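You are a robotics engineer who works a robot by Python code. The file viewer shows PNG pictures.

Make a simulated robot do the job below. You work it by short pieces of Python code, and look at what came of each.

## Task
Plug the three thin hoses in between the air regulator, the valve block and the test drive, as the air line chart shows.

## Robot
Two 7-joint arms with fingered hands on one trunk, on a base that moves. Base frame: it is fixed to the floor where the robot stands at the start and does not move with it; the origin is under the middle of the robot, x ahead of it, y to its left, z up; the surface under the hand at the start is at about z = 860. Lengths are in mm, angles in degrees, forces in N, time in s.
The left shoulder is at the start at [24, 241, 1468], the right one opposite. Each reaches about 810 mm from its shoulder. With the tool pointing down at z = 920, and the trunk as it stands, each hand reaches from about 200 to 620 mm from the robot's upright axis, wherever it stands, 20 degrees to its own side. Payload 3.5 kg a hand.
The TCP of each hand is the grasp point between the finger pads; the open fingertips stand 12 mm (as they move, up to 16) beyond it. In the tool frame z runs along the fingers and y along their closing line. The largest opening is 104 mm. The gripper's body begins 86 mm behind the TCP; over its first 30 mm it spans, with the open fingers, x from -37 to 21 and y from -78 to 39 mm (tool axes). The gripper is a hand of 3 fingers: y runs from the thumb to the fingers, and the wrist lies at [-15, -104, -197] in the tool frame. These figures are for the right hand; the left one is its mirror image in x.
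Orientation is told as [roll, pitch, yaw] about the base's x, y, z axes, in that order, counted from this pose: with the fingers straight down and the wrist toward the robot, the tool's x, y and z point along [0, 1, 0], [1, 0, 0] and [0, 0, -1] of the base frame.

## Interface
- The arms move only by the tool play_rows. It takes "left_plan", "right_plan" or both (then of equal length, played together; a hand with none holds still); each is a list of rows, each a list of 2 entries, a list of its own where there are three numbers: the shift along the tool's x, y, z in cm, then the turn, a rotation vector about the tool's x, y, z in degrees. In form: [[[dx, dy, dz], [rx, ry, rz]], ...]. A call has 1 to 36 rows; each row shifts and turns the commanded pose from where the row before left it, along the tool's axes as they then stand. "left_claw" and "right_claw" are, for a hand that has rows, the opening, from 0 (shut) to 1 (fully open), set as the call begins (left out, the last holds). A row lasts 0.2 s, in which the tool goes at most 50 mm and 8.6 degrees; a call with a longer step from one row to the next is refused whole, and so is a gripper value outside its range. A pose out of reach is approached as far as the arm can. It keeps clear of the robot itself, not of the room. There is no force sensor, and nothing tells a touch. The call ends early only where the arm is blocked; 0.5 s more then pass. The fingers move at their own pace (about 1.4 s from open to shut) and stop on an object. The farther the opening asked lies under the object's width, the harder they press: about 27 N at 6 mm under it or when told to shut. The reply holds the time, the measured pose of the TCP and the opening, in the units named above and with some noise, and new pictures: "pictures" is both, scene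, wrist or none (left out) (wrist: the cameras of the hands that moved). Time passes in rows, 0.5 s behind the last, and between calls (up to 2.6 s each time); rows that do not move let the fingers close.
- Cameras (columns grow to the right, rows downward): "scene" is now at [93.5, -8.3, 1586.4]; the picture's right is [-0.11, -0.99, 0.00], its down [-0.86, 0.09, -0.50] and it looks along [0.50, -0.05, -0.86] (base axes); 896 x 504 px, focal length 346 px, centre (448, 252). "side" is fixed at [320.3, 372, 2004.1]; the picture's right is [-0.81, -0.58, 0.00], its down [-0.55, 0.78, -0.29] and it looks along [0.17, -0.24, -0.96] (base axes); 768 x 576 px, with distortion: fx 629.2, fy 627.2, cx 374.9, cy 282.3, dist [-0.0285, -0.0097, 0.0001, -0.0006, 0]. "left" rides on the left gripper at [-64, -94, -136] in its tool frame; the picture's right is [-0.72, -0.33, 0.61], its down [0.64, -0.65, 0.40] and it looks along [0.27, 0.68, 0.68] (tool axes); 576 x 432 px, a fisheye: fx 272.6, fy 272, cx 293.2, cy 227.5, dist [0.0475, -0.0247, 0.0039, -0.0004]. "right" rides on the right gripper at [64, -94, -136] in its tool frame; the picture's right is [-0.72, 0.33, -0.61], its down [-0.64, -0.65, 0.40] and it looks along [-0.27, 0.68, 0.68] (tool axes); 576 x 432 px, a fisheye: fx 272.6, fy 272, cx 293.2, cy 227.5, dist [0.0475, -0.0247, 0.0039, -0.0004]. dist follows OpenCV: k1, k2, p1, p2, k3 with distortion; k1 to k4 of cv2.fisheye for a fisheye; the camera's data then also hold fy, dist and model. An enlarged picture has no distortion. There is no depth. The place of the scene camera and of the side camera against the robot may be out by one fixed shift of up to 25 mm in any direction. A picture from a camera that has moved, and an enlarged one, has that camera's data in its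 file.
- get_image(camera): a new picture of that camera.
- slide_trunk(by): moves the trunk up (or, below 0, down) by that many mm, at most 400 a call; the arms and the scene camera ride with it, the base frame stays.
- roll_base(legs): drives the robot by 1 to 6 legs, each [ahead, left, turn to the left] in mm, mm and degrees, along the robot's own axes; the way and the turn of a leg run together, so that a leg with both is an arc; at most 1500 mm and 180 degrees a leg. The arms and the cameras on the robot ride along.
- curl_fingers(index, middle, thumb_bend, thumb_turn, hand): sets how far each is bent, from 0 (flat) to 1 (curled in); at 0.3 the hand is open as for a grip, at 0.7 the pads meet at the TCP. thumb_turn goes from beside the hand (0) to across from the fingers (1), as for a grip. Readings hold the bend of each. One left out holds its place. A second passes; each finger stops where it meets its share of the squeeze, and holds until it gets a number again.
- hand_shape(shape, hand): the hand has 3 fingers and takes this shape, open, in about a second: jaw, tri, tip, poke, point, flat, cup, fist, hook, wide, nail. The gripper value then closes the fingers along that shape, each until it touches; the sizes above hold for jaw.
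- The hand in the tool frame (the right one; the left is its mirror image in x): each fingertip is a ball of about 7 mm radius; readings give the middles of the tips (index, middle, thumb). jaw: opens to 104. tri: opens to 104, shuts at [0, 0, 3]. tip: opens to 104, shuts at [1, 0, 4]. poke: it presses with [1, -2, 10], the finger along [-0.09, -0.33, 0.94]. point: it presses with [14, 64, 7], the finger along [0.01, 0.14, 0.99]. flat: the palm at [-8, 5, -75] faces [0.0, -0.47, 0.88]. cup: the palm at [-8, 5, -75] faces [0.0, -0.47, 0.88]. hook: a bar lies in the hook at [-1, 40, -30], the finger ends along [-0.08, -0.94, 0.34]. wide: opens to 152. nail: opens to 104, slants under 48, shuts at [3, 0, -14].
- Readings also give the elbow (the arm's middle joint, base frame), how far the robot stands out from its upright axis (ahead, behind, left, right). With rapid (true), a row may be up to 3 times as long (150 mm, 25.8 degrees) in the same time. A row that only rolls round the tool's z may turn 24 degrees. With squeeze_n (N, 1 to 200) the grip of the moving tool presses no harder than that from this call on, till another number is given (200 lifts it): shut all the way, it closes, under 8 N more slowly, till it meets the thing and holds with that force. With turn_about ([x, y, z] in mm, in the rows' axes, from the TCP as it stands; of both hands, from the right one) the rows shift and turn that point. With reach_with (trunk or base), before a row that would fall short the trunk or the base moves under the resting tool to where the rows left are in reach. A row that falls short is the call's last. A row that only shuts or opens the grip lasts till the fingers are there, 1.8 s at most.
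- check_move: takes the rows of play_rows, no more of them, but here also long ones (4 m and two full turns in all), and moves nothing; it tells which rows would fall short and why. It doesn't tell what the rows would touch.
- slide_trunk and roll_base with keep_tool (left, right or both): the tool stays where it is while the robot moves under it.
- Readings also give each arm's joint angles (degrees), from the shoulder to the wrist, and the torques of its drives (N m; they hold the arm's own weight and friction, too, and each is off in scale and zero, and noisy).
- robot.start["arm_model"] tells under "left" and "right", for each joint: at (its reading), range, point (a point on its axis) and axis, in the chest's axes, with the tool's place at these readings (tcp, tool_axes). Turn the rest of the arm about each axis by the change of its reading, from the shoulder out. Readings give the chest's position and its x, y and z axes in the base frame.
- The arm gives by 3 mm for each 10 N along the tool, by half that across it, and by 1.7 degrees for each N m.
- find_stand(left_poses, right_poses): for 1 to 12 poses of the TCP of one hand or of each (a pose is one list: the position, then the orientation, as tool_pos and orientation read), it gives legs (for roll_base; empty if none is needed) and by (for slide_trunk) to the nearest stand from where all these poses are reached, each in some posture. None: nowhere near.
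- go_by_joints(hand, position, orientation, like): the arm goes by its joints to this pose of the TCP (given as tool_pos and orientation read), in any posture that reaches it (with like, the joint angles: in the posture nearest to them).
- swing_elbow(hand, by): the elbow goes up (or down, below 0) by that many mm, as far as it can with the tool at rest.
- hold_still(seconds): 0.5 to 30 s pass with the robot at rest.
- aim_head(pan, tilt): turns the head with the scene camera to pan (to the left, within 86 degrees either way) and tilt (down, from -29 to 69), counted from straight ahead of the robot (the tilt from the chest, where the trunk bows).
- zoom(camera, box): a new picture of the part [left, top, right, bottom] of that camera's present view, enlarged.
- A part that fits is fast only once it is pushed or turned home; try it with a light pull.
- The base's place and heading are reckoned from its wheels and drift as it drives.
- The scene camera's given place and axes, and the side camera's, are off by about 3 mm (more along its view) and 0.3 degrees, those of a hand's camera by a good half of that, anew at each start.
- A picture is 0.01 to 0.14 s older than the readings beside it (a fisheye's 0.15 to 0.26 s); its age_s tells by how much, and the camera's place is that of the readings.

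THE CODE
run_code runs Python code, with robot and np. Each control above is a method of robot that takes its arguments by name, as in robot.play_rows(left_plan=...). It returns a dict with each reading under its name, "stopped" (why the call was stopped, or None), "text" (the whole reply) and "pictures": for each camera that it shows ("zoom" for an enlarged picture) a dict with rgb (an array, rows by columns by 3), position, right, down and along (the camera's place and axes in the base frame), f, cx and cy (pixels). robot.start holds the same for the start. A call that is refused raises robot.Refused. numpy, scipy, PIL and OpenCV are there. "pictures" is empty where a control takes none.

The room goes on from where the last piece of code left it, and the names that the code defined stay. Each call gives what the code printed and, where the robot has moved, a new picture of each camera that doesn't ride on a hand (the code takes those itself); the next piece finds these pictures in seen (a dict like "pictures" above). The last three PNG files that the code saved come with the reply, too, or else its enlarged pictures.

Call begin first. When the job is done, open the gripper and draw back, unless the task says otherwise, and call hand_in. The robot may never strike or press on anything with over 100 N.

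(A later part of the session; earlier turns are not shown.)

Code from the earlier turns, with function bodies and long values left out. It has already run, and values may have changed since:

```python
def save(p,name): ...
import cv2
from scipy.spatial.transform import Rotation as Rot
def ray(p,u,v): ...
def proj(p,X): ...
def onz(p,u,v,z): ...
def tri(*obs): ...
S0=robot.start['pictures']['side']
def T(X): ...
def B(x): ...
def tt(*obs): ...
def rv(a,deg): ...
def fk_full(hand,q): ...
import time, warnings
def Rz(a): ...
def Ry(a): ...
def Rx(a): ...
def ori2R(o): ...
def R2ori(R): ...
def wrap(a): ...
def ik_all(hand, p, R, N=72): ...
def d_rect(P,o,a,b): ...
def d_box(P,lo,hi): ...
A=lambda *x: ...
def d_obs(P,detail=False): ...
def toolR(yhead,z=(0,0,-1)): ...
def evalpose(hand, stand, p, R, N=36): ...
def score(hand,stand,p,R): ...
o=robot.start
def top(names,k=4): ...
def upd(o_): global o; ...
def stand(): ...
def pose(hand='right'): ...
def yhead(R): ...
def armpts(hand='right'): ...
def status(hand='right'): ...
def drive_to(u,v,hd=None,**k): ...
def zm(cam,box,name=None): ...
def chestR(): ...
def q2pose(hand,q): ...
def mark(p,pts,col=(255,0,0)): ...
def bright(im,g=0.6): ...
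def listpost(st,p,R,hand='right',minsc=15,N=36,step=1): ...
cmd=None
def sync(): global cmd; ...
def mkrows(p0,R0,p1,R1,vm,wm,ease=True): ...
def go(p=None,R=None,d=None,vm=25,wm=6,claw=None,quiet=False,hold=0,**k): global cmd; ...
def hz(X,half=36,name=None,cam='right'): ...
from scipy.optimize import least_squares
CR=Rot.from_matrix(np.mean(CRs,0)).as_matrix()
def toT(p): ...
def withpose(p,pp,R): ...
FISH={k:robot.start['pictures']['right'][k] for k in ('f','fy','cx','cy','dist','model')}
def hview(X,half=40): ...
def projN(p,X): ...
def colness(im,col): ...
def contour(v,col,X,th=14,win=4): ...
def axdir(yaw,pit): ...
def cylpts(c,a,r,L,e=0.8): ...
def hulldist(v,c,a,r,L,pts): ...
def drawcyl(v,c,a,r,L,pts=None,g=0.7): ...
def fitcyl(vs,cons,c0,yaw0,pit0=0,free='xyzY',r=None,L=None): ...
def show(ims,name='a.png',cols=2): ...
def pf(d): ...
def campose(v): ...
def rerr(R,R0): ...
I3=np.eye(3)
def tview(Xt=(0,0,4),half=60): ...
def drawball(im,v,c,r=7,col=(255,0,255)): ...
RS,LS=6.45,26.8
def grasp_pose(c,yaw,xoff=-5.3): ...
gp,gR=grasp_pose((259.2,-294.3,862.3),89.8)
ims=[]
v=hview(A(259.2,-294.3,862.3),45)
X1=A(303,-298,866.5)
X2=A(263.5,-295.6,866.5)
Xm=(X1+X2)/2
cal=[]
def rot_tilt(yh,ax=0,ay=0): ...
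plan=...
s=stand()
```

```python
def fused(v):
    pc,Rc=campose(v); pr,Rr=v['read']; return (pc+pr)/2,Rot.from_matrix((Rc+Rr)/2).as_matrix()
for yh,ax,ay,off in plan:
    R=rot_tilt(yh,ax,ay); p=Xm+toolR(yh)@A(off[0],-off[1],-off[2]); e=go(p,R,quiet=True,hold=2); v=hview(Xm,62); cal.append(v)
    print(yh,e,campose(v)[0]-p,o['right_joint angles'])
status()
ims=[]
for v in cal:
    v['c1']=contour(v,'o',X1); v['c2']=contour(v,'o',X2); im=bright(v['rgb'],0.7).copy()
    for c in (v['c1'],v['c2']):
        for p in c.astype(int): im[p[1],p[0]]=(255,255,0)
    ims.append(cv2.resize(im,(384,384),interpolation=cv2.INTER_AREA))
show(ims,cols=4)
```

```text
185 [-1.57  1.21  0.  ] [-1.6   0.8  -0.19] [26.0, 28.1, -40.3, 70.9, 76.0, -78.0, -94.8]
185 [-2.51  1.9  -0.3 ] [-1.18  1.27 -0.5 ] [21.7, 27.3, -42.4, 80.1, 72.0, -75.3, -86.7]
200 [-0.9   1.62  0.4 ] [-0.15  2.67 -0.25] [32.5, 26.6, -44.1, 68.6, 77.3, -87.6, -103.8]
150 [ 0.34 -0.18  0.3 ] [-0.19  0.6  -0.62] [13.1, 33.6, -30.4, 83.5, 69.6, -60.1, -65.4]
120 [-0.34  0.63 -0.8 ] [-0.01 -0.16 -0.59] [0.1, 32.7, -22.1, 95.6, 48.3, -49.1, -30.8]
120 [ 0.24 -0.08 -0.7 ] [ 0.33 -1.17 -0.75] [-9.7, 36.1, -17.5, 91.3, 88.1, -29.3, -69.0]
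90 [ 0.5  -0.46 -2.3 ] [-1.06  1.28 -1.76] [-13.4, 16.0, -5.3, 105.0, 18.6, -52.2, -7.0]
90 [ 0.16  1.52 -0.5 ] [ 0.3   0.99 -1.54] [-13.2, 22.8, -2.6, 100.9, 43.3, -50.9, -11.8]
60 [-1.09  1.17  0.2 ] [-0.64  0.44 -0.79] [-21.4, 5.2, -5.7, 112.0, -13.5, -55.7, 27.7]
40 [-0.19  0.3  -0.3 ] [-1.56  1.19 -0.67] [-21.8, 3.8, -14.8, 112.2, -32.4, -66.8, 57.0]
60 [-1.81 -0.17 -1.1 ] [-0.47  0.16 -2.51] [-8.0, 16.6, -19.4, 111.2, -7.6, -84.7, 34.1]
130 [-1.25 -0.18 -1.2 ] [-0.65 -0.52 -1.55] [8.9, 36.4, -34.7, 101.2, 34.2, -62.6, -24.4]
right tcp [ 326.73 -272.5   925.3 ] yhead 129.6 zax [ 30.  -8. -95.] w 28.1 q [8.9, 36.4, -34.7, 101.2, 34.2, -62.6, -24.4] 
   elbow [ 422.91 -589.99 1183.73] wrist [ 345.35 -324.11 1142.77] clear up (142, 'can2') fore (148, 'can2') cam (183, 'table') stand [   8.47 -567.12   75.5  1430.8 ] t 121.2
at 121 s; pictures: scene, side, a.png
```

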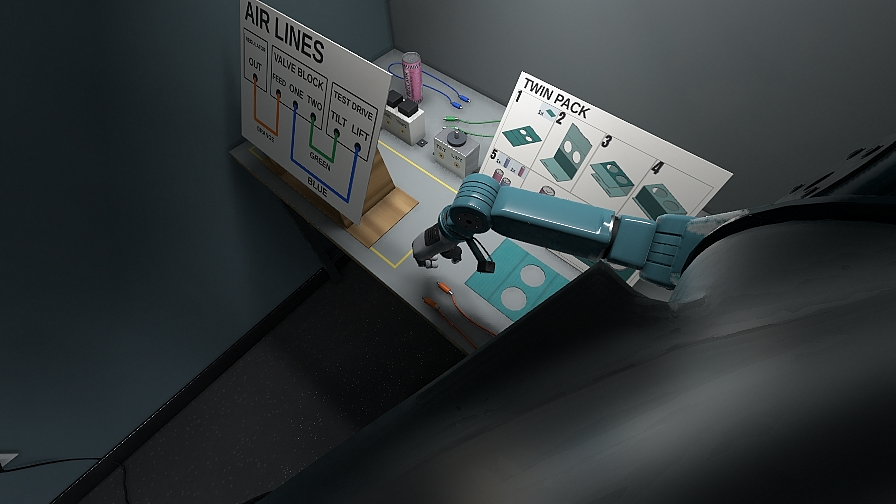

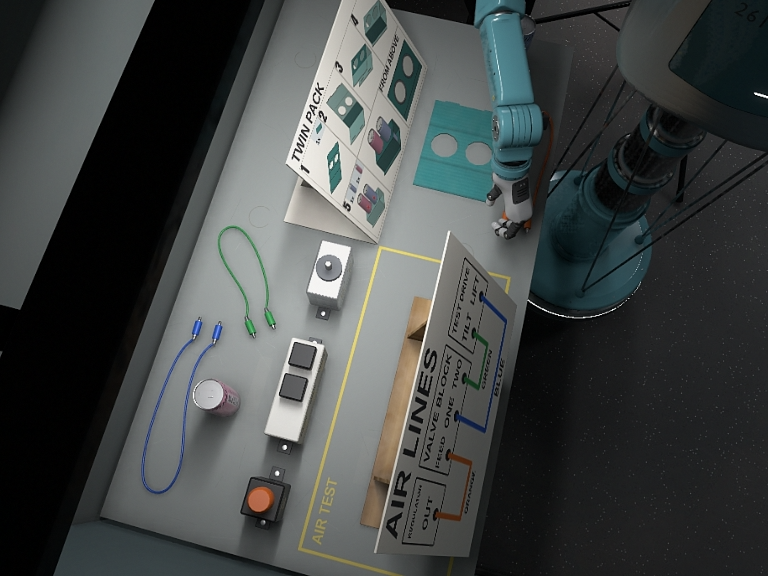

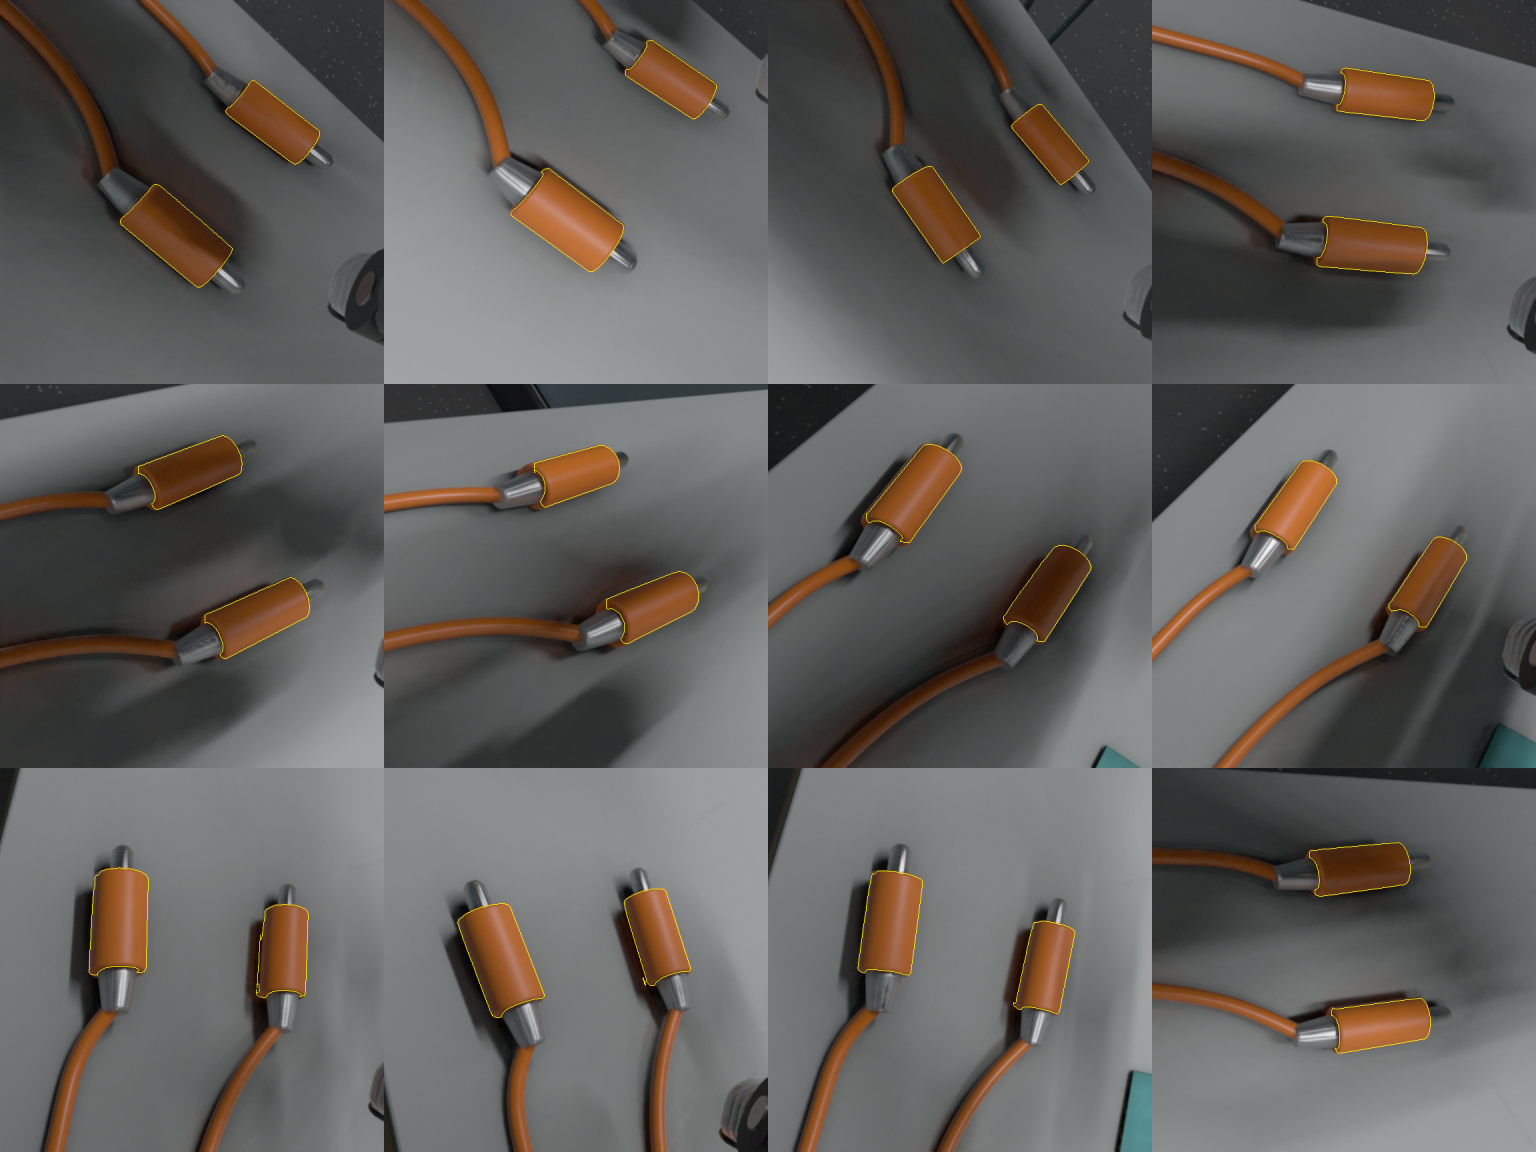

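```python
CP0=A(64,-94,-136); CR0=CR.copy()
fp=[fused(v) for v in cal]
def camv(v,pp,R,cp,cr):
    q=dict(f=v['f'],cx=v['cx'],cy=v['cy'],rgb=v['rgb']); Rc=R@cr; q['position']=pp+R@cp; q['right'],q['down'],q['along']=Rc[:,0],Rc[:,1],Rc[:,2]; return q
def ba_res(x):
    cp=CP0+CR0@x[0:3]; cr=CR0@Rot.from_rotvec(np.radians(x[3:6])).as_matrix(); r_,L_=x[6:8]; out=[]
    for i,v in enumerate(cal):
        q=camv(v,fp[i][0]+x[18+3*i:21+3*i],fp[i][1],cp,cr)
        for k,key in ((8,'c1'),(13,'c2')):
            e=hulldist(q,x[k:k+3],axdir(x[k+3],x[k+4]),r_,L_,v[key][::4]); out.append(np.sign(e)*np.sqrt(np.log1p((e/FS)**2))*0.5*FS)
    out+=[x[18:]/0.45,x[3:6]/0.2,x[0:2]/2,x[2:3]/5]
    return np.concatenate(out)
x=np.r_[np.zeros(6),RS,LS,X1,90,0,X2,90,0,np.zeros(36)]
t0=time.time()
for FS in (15,3,1):
    sol=least_squares(ba_res,x,max_nfev=15); x=sol.x
print(time.time()-t0); print('cam',x[:6],'r,L',x[6:8],'p1',x[8:13],'p2',x[13:18]); print(x[18:].reshape(-1,3))
print('sd',np.sqrt(np.diag(np.linalg.inv(sol.jac.T@sol.jac)))[:18])
```

```text
63.4835946559906
cam [-0.29  0.03 -4.55 -0.1   0.06  0.16] r,L [ 6.42 25.58] p1 [ 301.32 -294.17  865.34   89.47    0.81] p2 [ 256.1  -293.73  865.62   95.67    0.28]
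[[ 0.11 -0.22 -0.15]
 [ 0.22 -0.05  0.05]
 [ 0.15 -0.18 -0.05]
 [-0.38  0.25 -0.37]
 [-0.26 -0.06  0.07]
 [-0.12 -0.29 -0.07]
 [ 0.2   0.45  0.77]
 [-0.19 -0.56  0.01]
 [-0.3  -0.15 -0.37]
 [ 0.15 -0.22 -0.51]
 [ 0.07  0.2   0.32]
 [ 0.36  0.83  0.3 ]]
sd [0.65 0.62 1.22 0.15 0.12 0.16 0.05 0.2  0.24 0.21 0.91 0.22 0.42 0.26 0.21 0.92 0.22 0.38]
at 121 s; pictures: none, as the robot has not moved
```

```python
CP=CP0+CR0@x[0:3]; CR=CR0@Rot.from_rotvec(np.radians(x[3:6])).as_matrix(); print(CP)
RS,LS=6.45,26.5
ZP=866.0
def campose(v):
    m=v['meas']; R=Rot.from_matrix(np.array([m['right'],m['down'],m['along']]).T).as_matrix()@CR0.T; return m['position']-R@CP0,R
def hview(X,half=40):
    c=proj(withpose(FISH,*pose()),A(*X))
    z=zm('right',[c[0]-half,c[1]-half,c[0]+half,c[1]+half])
    v=dict(z); v['meas']=toT(z); v['cmd']=cmd; v['read']=pose(); v['fp']=fused(v); return withpose(v,*v['fp'])
def astool(v): return withpose(v,np.zeros(3),I3)
def measure_plug(col,X,yaw,name=None,half=42):
    v=hview(X,half); c=contour(v,col,A(*X)); d=fitcyl([v],[c],A(X[0],X[1],ZP),yaw,0,'xyY'); d['v']=v; d['im']=drawcyl(v,d['c'],d['a'],RS,LS,c); print('plug',d['c'],round(d['Y'],1),'med',round(d['med'],2)); return d
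gp,gR=grasp_pose((256.1,-293.7,ZP),95.7)
go(gp+gR@A(-30,0,-25),gR,hold=1,claw=0.29)
d=measure_plug('o',(256.1,-293.7,ZP),95.7); ims=[d['im']]
gp,gR=grasp_pose((d['c']+A(256.1,-293.7,ZP))/2,95.7)
go((gp[0],gp[1],890),gR,vm=12,quiet=True)
e=go((gp[0]+1,gp[1]-0.5,875),vm=5,hold=1,quiet=True); print(e,o['right_fingertips'],o['right_joint torques'])
v=hview(d['c'],42); vt=astool(v); p,R=v['fp']; print('fused',p, 'target',gp)
ims.append(drawcyl(v,d['c'],d['a'],RS,LS)); show(ims)
```

```text
[  65.41  -97.22 -138.9 ]
err [-0.56  0.26 -0.6 ] [ 0.16  0.42 -0.  ]
right tcp [ 252.79 -268.89  890.4 ] yhead -174.3 zax [  -1.    0. -100.] w 29.3 q [26.3, 27.4, -46.7, 70.1, 77.6, -72.4, -94.5] 
   elbow [ 399.08 -502.72 1188.17] wrist [ 356.98 -244.65 1088.12] clear up (175, 'can2') fore (92, 'chart') cam (141, 'table') stand [   8.47 -567.12   75.5  1430.8 ] t 123.8
plug [ 256.78 -294.31  866.  ] 96.5 med 0.37
[-1.26  1.92 -0.7 ] [[5.8, 21.9, 3.7], [-11.4, 22.7, 4.4], [0.2, -22.7, 2.7]] [9.01, 2.47, 3.24, 3.31, 0.59, -0.03, 0.01]
fused [ 256.17 -298.55  874.73] target [ 256.67 -299.31  866.  ]
at 126 s; pictures: scene, side, a.png
```

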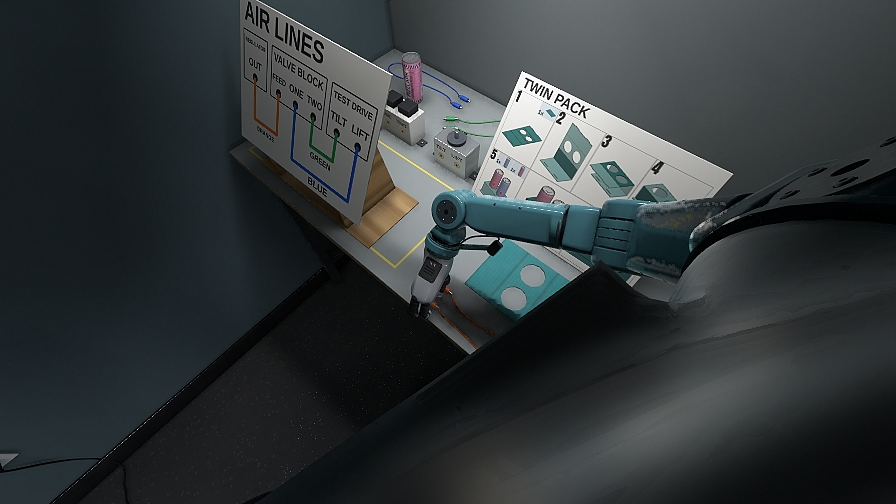

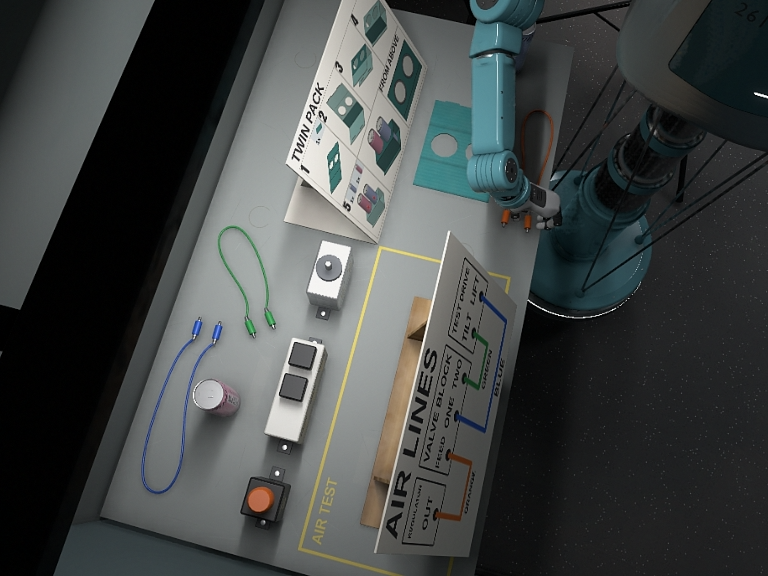

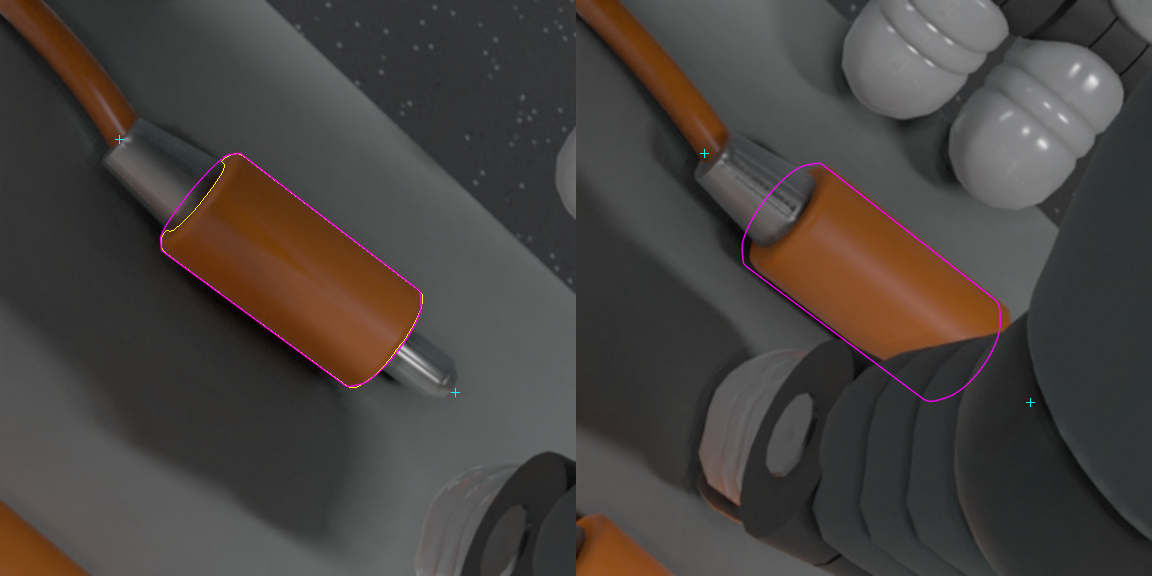

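```python
def fit_inhand(v,col,c0=(-5.3,-0.3,5.5),free='xyY',yaw=180,pit=0):
    vt=astool(v); c=contour(vt,col,A(*c0)); dd=fitcyl([vt],[c],A(*c0),yaw,pit,free); dd['im']=drawcyl(vt,dd['c'],dd['a'],RS,LS,c); dd['con']=c; dd['v']=vt
    print('in hand',dd['c'],'yaw',round(dd['Y'],2),'pit',round(dd['P'],2),'med',round(dd['med'],2)); return dd
dd=fit_inhand(v,'o',(-6,-0.3,8.7))
e=go(d=(0,0.3,-3),vm=5,hold=1,quiet=True); print(e,pose()[0],o['right_fingertips'],o['right_joint torques'])
v=hview(d['c'],42); print(v['fp'][0]); dd=fit_inhand(v,'o',(-6,-0.3,v['fp'][0][2]-ZP)); ims=[dd['im']]
e=go(claw=0.0,hold=4,quiet=True); print(e,o['right_gripper_width'],o['right_fingertips'],o['right_joint torques'])
v=hview(d['c'],42); dd=fit_inhand(v,'o',(-6,-0.3,v['fp'][0][2]-ZP)); ims.append(dd['im'])
e=go(d=(0,0,25),vm=6,hold=2,quiet=True); print(e,o['right_gripper_width'],o['right_fingertips'],o['right_joint torques'])
v=hview(cmd[0]+cmd[1]@A(-5,0,5),42); dd=fit_inhand(v,'o',(-6,-0.3,5.5)); ims.append(dd['im'])
show(ims,cols=3)
zz=hz(cmd[0],22,'b.png','side')
```

```text
in hand [-5.36 -0.79  8.7 ] yaw 179.72 pit 0 med 0.56
[-3.04  1.45 -0.2 ] [ 254.63 -298.05  871.8 ] [[5.8, 21.9, 3.7], [-11.4, 22.7, 4.4], [0.6, -23.4, 3.5]] [8.26, 2.73, 2.5, 3.68, 0.37, 0.12, 0.03]
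[ 255.02 -298.24  872.  ]
in hand [-4.72 -1.97  6.  ] yaw 180.14 pit 0 med 0.75
[-2.93  1.73 -0.1 ] 5.2 [[4.1, 9.3, 2.8], [-12.3, 8.4, 4.2], [-0.7, -11.9, 3.0]] [7.88, 2.46, 2.77, 3.26, 0.48, 0.09, 0.02]
in hand [-5.79 -3.09  6.11] yaw 192.84 pit 0 med 11.51
[-0.94  0.53 -0.4 ] 4.8 [[3.2, 8.7, 2.8], [-12.0, 7.1, 4.0], [-0.7, -11.9, 3.0]] [9.13, 3.16, 3.7, 3.63, 0.69, -0.09, 0.0]
in hand [-5.7  -3.72  5.5 ] yaw 193.99 pit 0 med 10.49
at 131 s; pictures: scene, side, a.png, b.png
```

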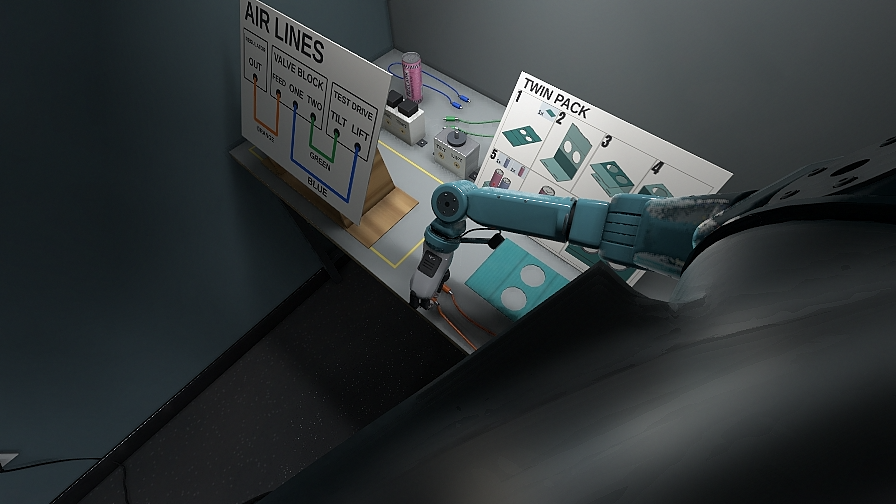

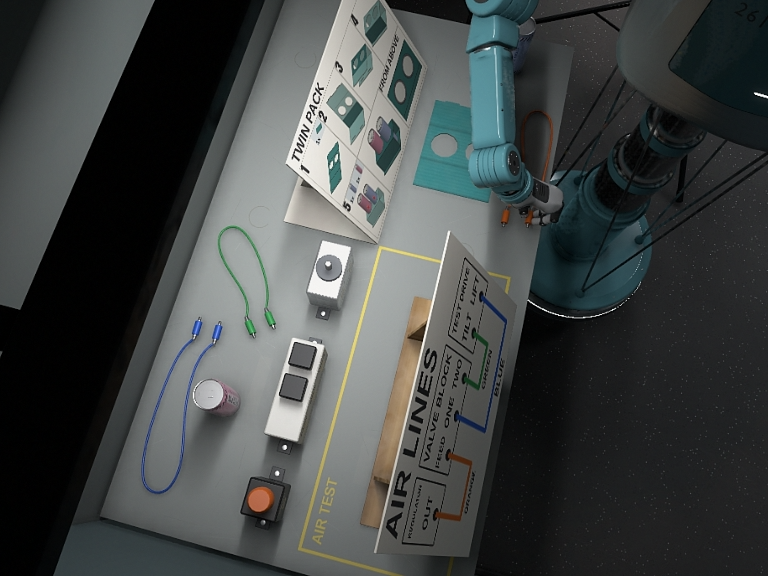

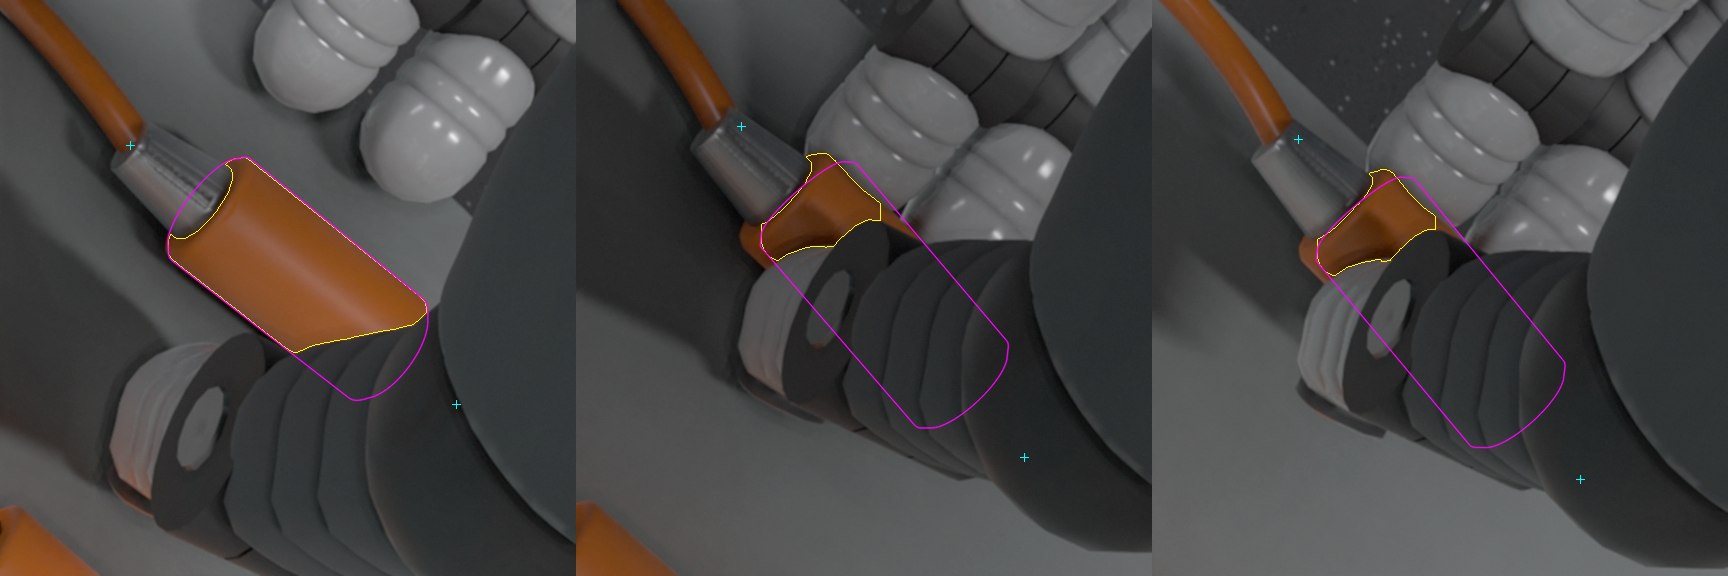

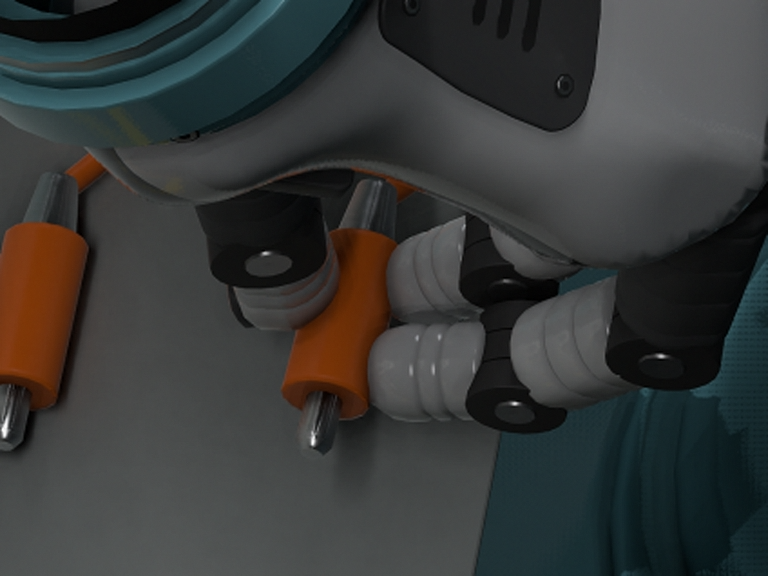

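```python
SIDE=toT(S0)
def sview(X,half=12):
    c=proj(SIDE,A(*X)); z=zm('side',[c[0]-half*4,c[1]-half*3,c[0]+half*4,c[1]+half*3]); return toT(z)
def snap(X=None):
    # side view of the held plug together with a fused hand pose
    Xp=cmd[0]+cmd[1]@A(-8,0,5); hv=hview(Xp,40); sv=sview(Xp,16); sv['fp']=hv['fp']; sv['hv']=hv; return sv
def crop(im,c,h=110,s=2):
    im=np.pad(im,((h,h),(h,h),(0,0))); x0,y0=int(c[0]),int(c[1]); return cv2.resize(im[y0:y0+2*h,x0:x0+2*h],None,fx=s,fy=s,interpolation=cv2.INTER_CUBIC)
snaps=[]
for yh,ax,ay in [(185,0,0),(185,-20,0),(170,15,0),(150,0,-25),(110,0,-25),(90,0,-15),(90,-25,-15),(90,15,-15)]:
    R=rot_tilt(yh,ax,ay); print(yh,ax,ay,'pin dir',-R[:,0],score('right',stand(),A(285,-270,940),R)[0])
```

```text
185 0 0 pin dir [-0.09  1.   -0.  ] 83.61315196644671
185 -20 0 pin dir [-0.09  1.   -0.  ] 104.8513021646352
170 15 0 pin dir [ 0.17  0.98 -0.  ] 105.4446743869897
150 0 -25 pin dir [0.45 0.78 0.42] 110.77575231412374
110 0 -25 pin dir [0.85 0.31 0.42] 84.23860362523736
90 0 -15 pin dir [ 0.97 -0.    0.26] 94.14082671979136
90 -25 -15 pin dir [ 0.97 -0.11  0.23] 44.16065384609263
90 15 -15 pin dir [0.97 0.07 0.25] 116.51297628890427
at 131 s; pictures: none, as the robot has not moved
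```

```python
snaps=[]
go((275,-275,940),quiet=True)
for yh,ax,ay in [(185,0,0),(185,-22,0),(170,15,0),(150,0,-25),(110,0,-25),(90,15,-15)]:
    go((280,-270,940),rot_tilt(yh,ax,ay),quiet=True,hold=2); snaps.append(snap()); print(o['right_gripper_width'],o['right_fingertips'])
status()
show([crop(bright(s_['rgb'],0.7),projN(s_,s_['fp'][0]+s_['fp'][1]@A(-8,0,5)),130,2) for s_ in snaps],'a.png',3)
show([bright(snaps[i]['hv']['rgb'],0.6) for i in (0,5)],'b.png')
```

```text
4.7 [[4.0, 9.6, 2.5], [-11.9, 7.7, 3.8], [-1.3, -12.3, 3.1]]
0.1 [[5.0, -4.1, 1.4], [-11.2, 7.0, 5.1], [-3.7, 2.8, -0.1]]
0.1 [[5.0, -4.1, 1.4], [-11.2, 7.0, 5.1], [-3.7, 2.8, -0.1]]
0.1 [[5.0, -4.1, 1.4], [-11.2, 7.0, 5.1], [-3.7, 2.8, -0.1]]
0.1 [[5.0, -4.1, 1.4], [-11.2, 7.0, 5.1], [-3.7, 2.8, -0.1]]
0.1 [[5.0, -4.1, 1.4], [-11.2, 7.0, 5.1], [-3.7, 2.8, -0.1]]
right tcp [ 279.46 -268.77  937.8 ] yhead 89.5 zax [ 25. -26. -93.] w 0.1 q [1.0, 12.6, -26.3, 105.9, -5.7, -81.0, 7.6] 
   elbow [ 305.99 -592.53 1133.44] wrist [ 243.83 -320.37 1154.52] clear up (91, 'can2') fore (97, 'can2') cam (194, 'table') stand [   8.47 -567.12   75.5  1430.9 ] t 142.5
at 143 s; pictures: scene, side, a.png, b.png
```

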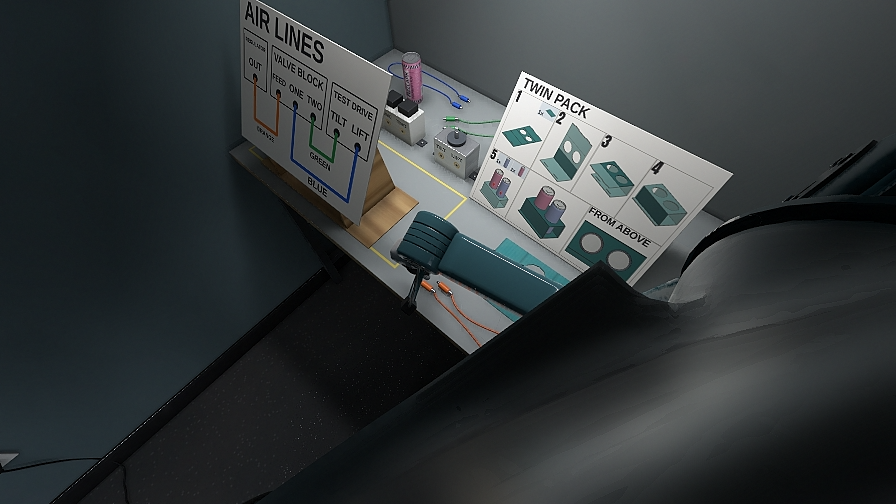

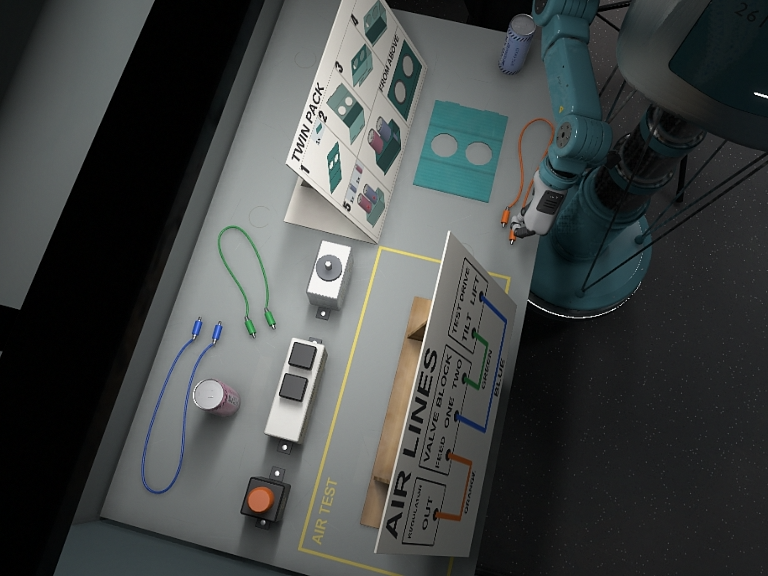

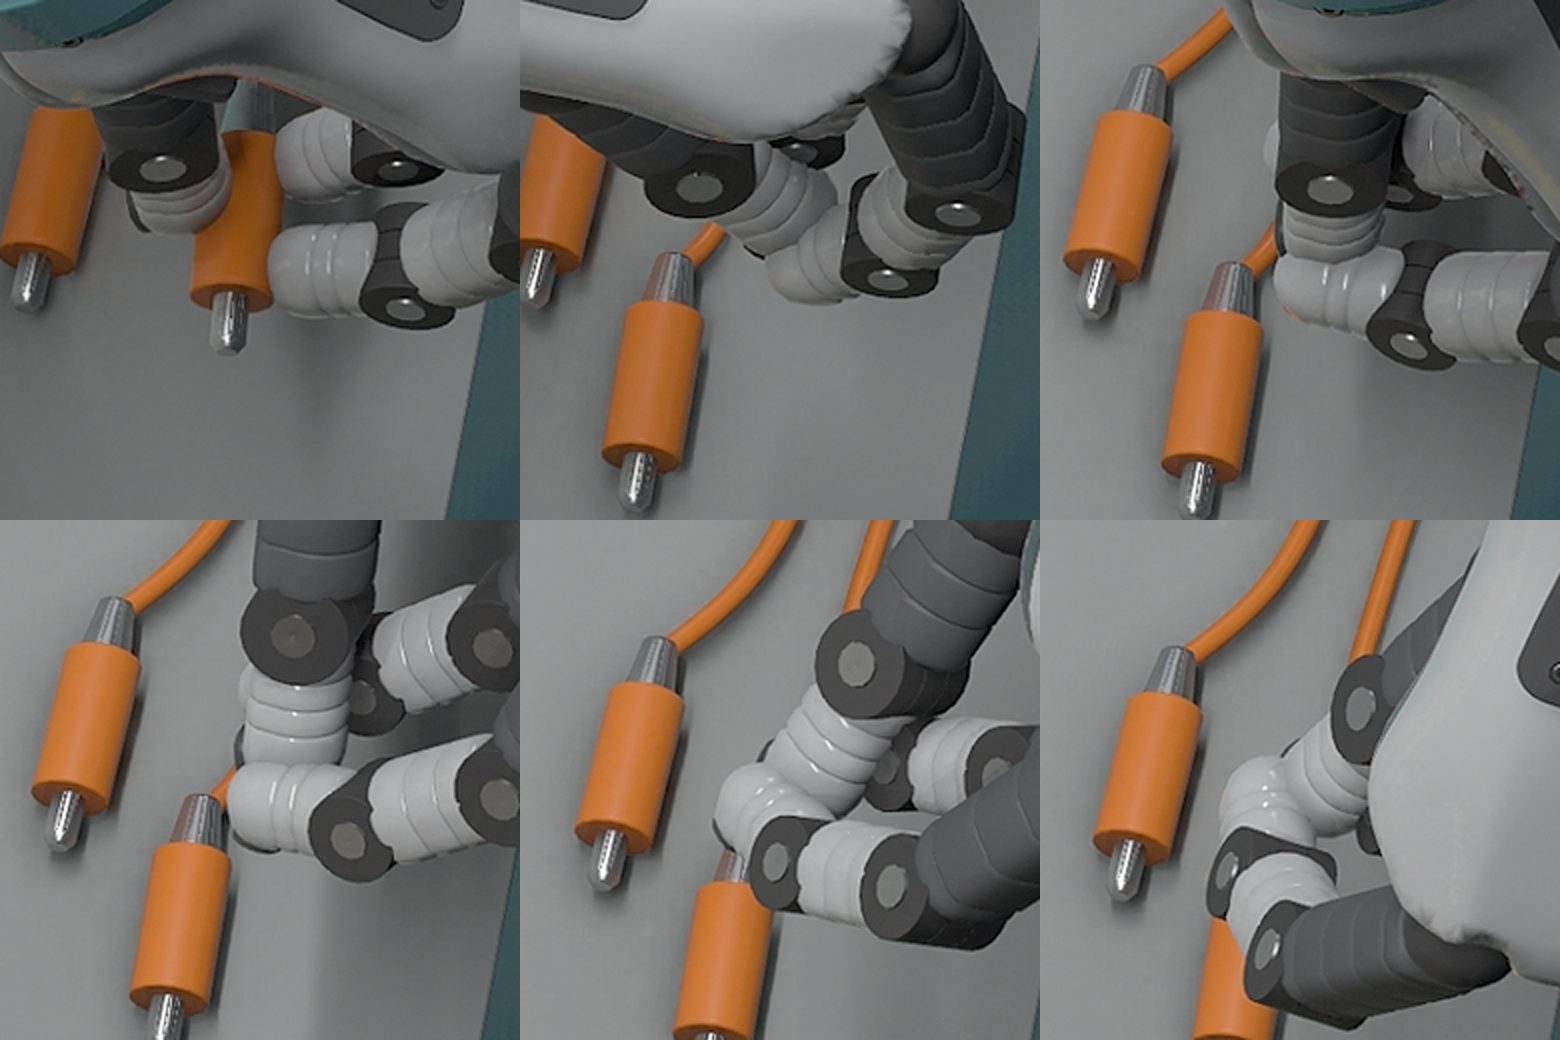

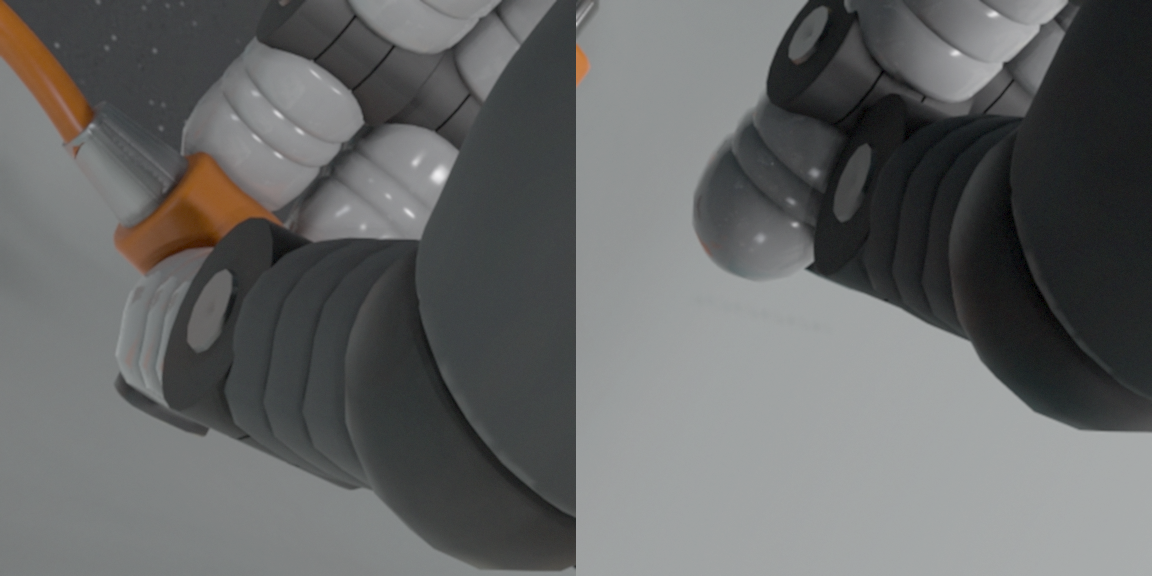

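```python
go(claw=0.3,hold=2,quiet=True)
# orient so that the side camera looks along tool x
pt=A(400,-200,1010); dv=SIDE['position']-pt; dv/=np.linalg.norm(dv)
R=rot_tilt(135,0,-45); print(-R[:,0],dv,score('right',stand(),pt,R))
go((330,-250,990),rot_tilt(135,0,-20),quiet=True); status()
```

```text
[0.5  0.5  0.71] [0.03 0.4  0.92] (np.float64(108.60280149583059), (array([ 47.  ,  61.68, -92.7 , 107.8 , -17.93, -34.02,  35.61]), array([ 520.79, -552.74, 1315.13]), np.float64(191.92141403772666), np.float64(36.20093383194353)))
right tcp [ 327.93 -249.89  989.4 ] yhead 134.7 zax [ 23.  24. -94.] w 29.9 q [1.0, 43.4, -26.7, 113.1, 38.7, -48.7, -31.7] 
   elbow [ 445.64 -629.41 1202.63] wrist [ 367.47 -361.49 1180.39] clear up (162, 'can2') fore (165, 'can2') cam (211, 'table') stand [   8.51 -567.02   75.5  1430.9 ] t 146.6
at 147 s; pictures: scene, side
```

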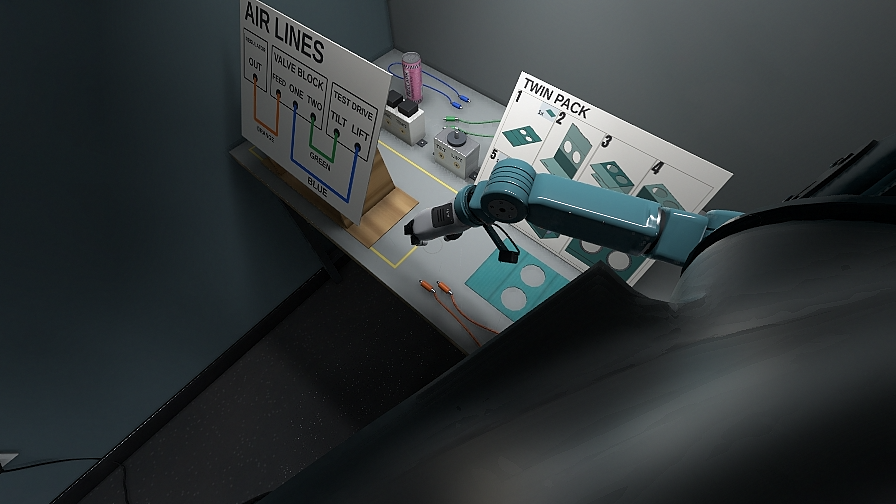

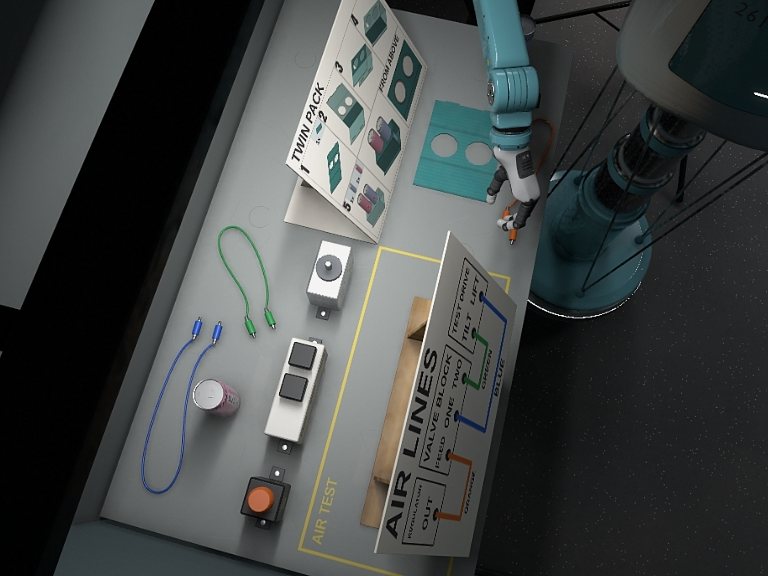

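```python
R=rot_tilt(170,0,-62); pt=A(380,-230,1060); print(score('right',stand(),pt,R))
go(pt,R,hold=2)
ims=[]
for sh,cl in (('nail',0.24),('nail',0.1),('tip',0.24),('tip',0.1),('jaw',0.24),('jaw',0.1)):
    if o['right_shape']!=sh: upd(robot.hand_shape(shape=sh,hand='right'))
    go(claw=cl,hold=4,quiet=True); print(sh,o['right_gripper_width'],o['right_fingertips'])
    sv=sview(cmd[0],16); ims.append(crop(bright(sv['rgb'],0.7),projN(sv,cmd[0]+cmd[1]@A(0,0,-8)),130,2))
show(ims,'a.png',3)
```

```text
(np.float64(108.97220629774961), (array([  38.03,   74.03,  -84.96,  107.68, -125.82,  -14.99,  111.34]), array([ 537.  , -610.69, 1345.42]), np.float64(158.8318384121443), np.float64(36.324068765916536)))
err [ 1.5   1.08 -2.6 ] [-0.32  0.46 -0.4 ]
right tcp [ 381.5  -228.92 1057.4 ] yhead 169.6 zax [ 16.  87. -48.] w 29.9 q [27.9, 73.7, -72.4, 108.3, 44.7, 12.5, -60.9] 
   elbow [ 535.02 -620.   1335.69] wrist [ 454.48 -413.04 1165.22] clear up (200, 'twinB') fore (168, 'twinF') cam (151, 'twinF') stand [   8.47 -567.12   75.5  1430.9 ] t 149.2
nail 24.3 [[2.4, 21.4, -12.6], [-8.8, -4.3, -47.4], [1.4, -19.9, -15.1]]
nail 10.0 [[2.6, 12.4, -13.1], [-8.8, -4.3, -47.4], [2.3, -12.6, -15.3]]
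tip 25.5 [[-0.2, 18.9, 3.8], [-8.8, -4.3, -47.4], [0.1, -20.0, 3.2]]
tip 10.4 [[0.9, 12.4, 3.7], [-8.8, -4.3, -47.4], [0.2, -14.4, 3.1]]
jaw 24.0 [[5.5, 19.3, 4.3], [-10.8, 18.7, 4.2], [0.1, -19.2, 3.7]]
jaw 10.4 [[5.9, 11.4, 4.0], [-10.9, 12.1, 4.4], [0.5, -13.5, 2.4]]
at 166 s; pictures: scene, side, a.png
```

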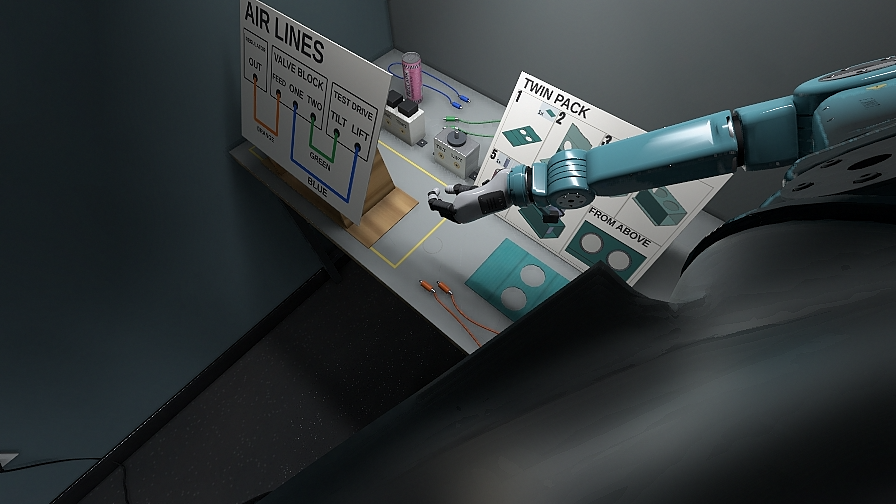

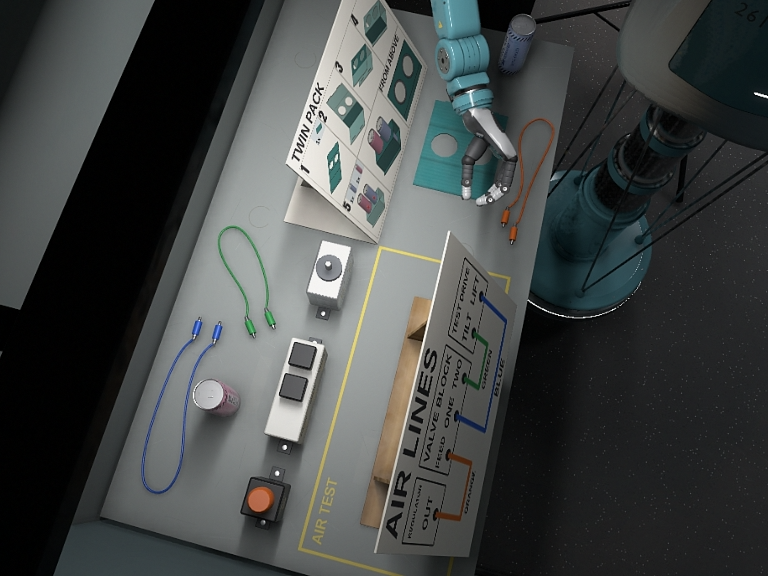

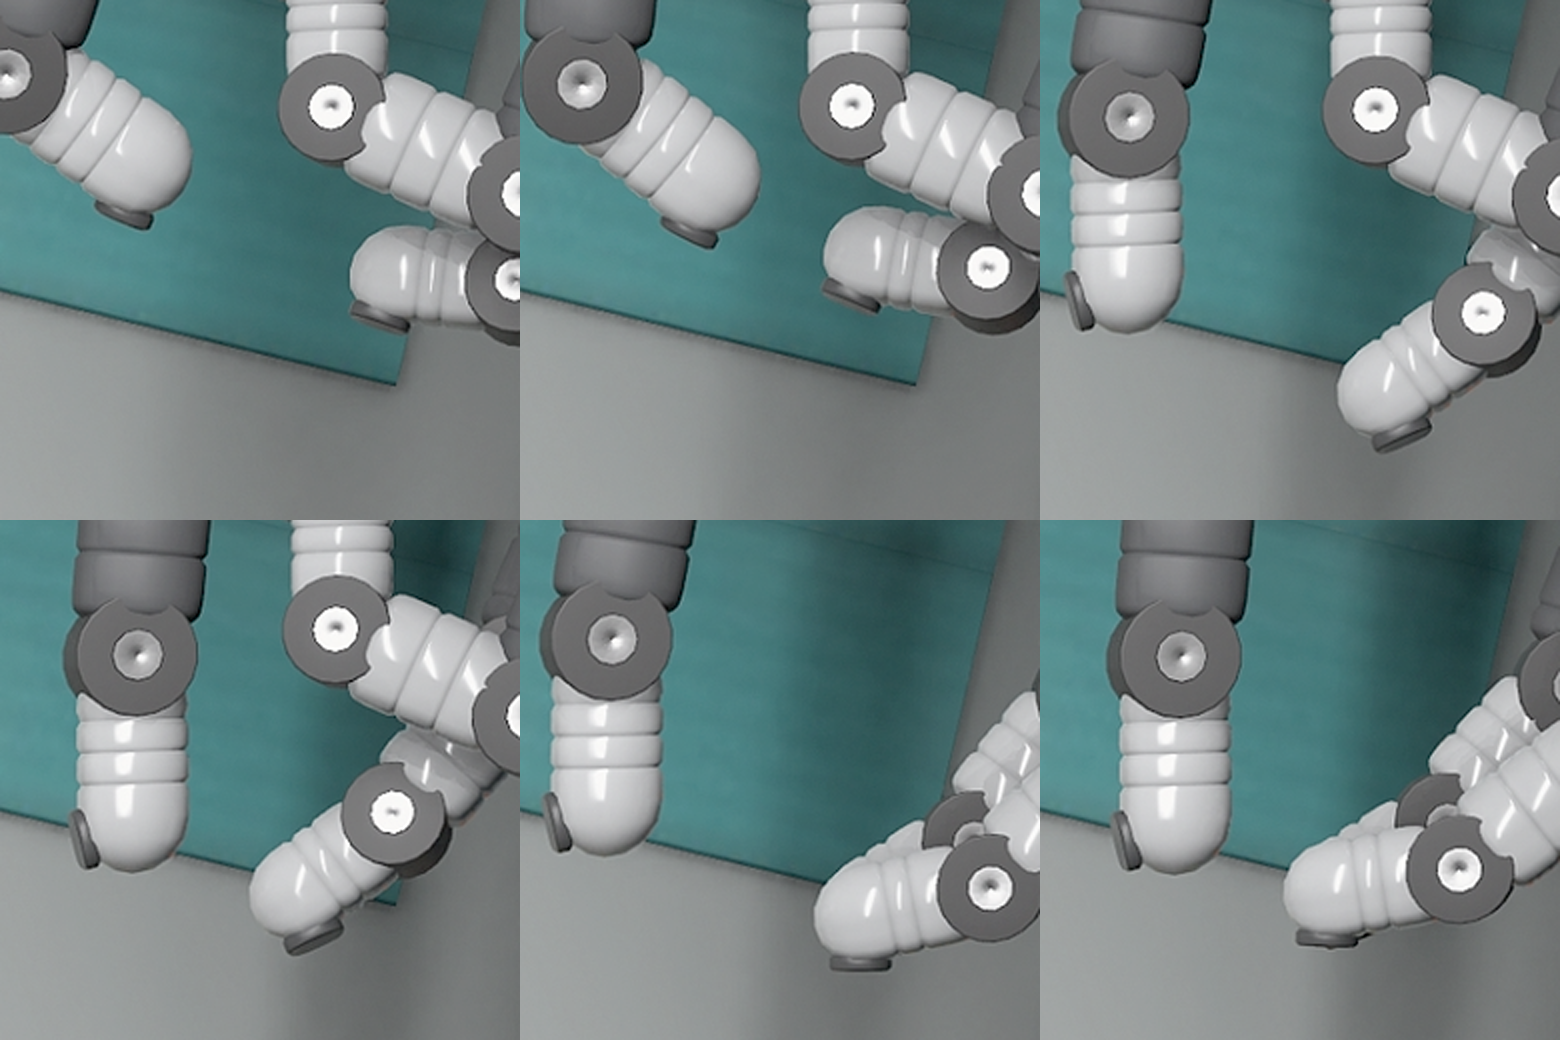

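```python
def rect(vt,f=1700,n=480,Xt=(0,0,4)):
    # resample a tool-frame view to one fixed framing
    ref=dict(vt); ref['f']=f; ref['cx']=0; ref['cy']=0; c=projN(ref,A(*Xt)); s=vt['f']/f
    M=np.array([[s,0,(c[0]-n/2)*s+vt['cx']],[0,s,(c[1]-n/2)*s+vt['cy']]])
    ref['rgb']=cv2.warpAffine(np.ascontiguousarray(vt['rgb']).astype(np.uint8),M,(n,n),flags=cv2.INTER_CUBIC|cv2.WARP_INVERSE_MAP); ref['cx']=n/2-c[0]; ref['cy']=n/2-c[1]; return ref
def grid(im,st=40):
    im=im.copy()
    for k in range(st,im.shape[0],st):
        for j in range(st,im.shape[1],st): cv2.circle(im,(j,k),1,(0,255,255),-1)
    return im
a_=rect(dd['v']); b_=rect(astool(snaps[0]['hv']))
show([grid(bright(a_['rgb'])),grid(bright(b_['rgb']))])
go((300,-240,930),toolR(185),claw=0.29)
dA=measure_plug('o',T(onz(seen['side'],513,235,866)),95); dB=measure_plug('o',(301.3,-294.2,866),90); show([dA['im'],dB['im']],'b.png')
```

```text
err [-1.2   0.18 -2.9 ] [-0.01  0.1   0.  ]
right tcp [ 298.8  -239.82  927.1 ] yhead -175.0 zax [  -0.   -0. -100.] w 29.4 q [81.6, 24.7, -147.8, 66.7, -2.4, 41.1, 49.7] 
   elbow [ 426.31 -367.16 1358.36] wrist [ 403.56 -213.9  1125.19] clear up (246, 'chart') fore (66, 'chart') cam (176, 'chart') stand [   8.47 -567.12   75.5  1428.3 ] t 168.3
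plug [ 280.26 -264.68  866.  ] 91.4 med 1.5
plug [ 301.66 -294.98  866.  ] 88.1 med 0.84
at 168 s; pictures: scene, side, a.png, b.png
```

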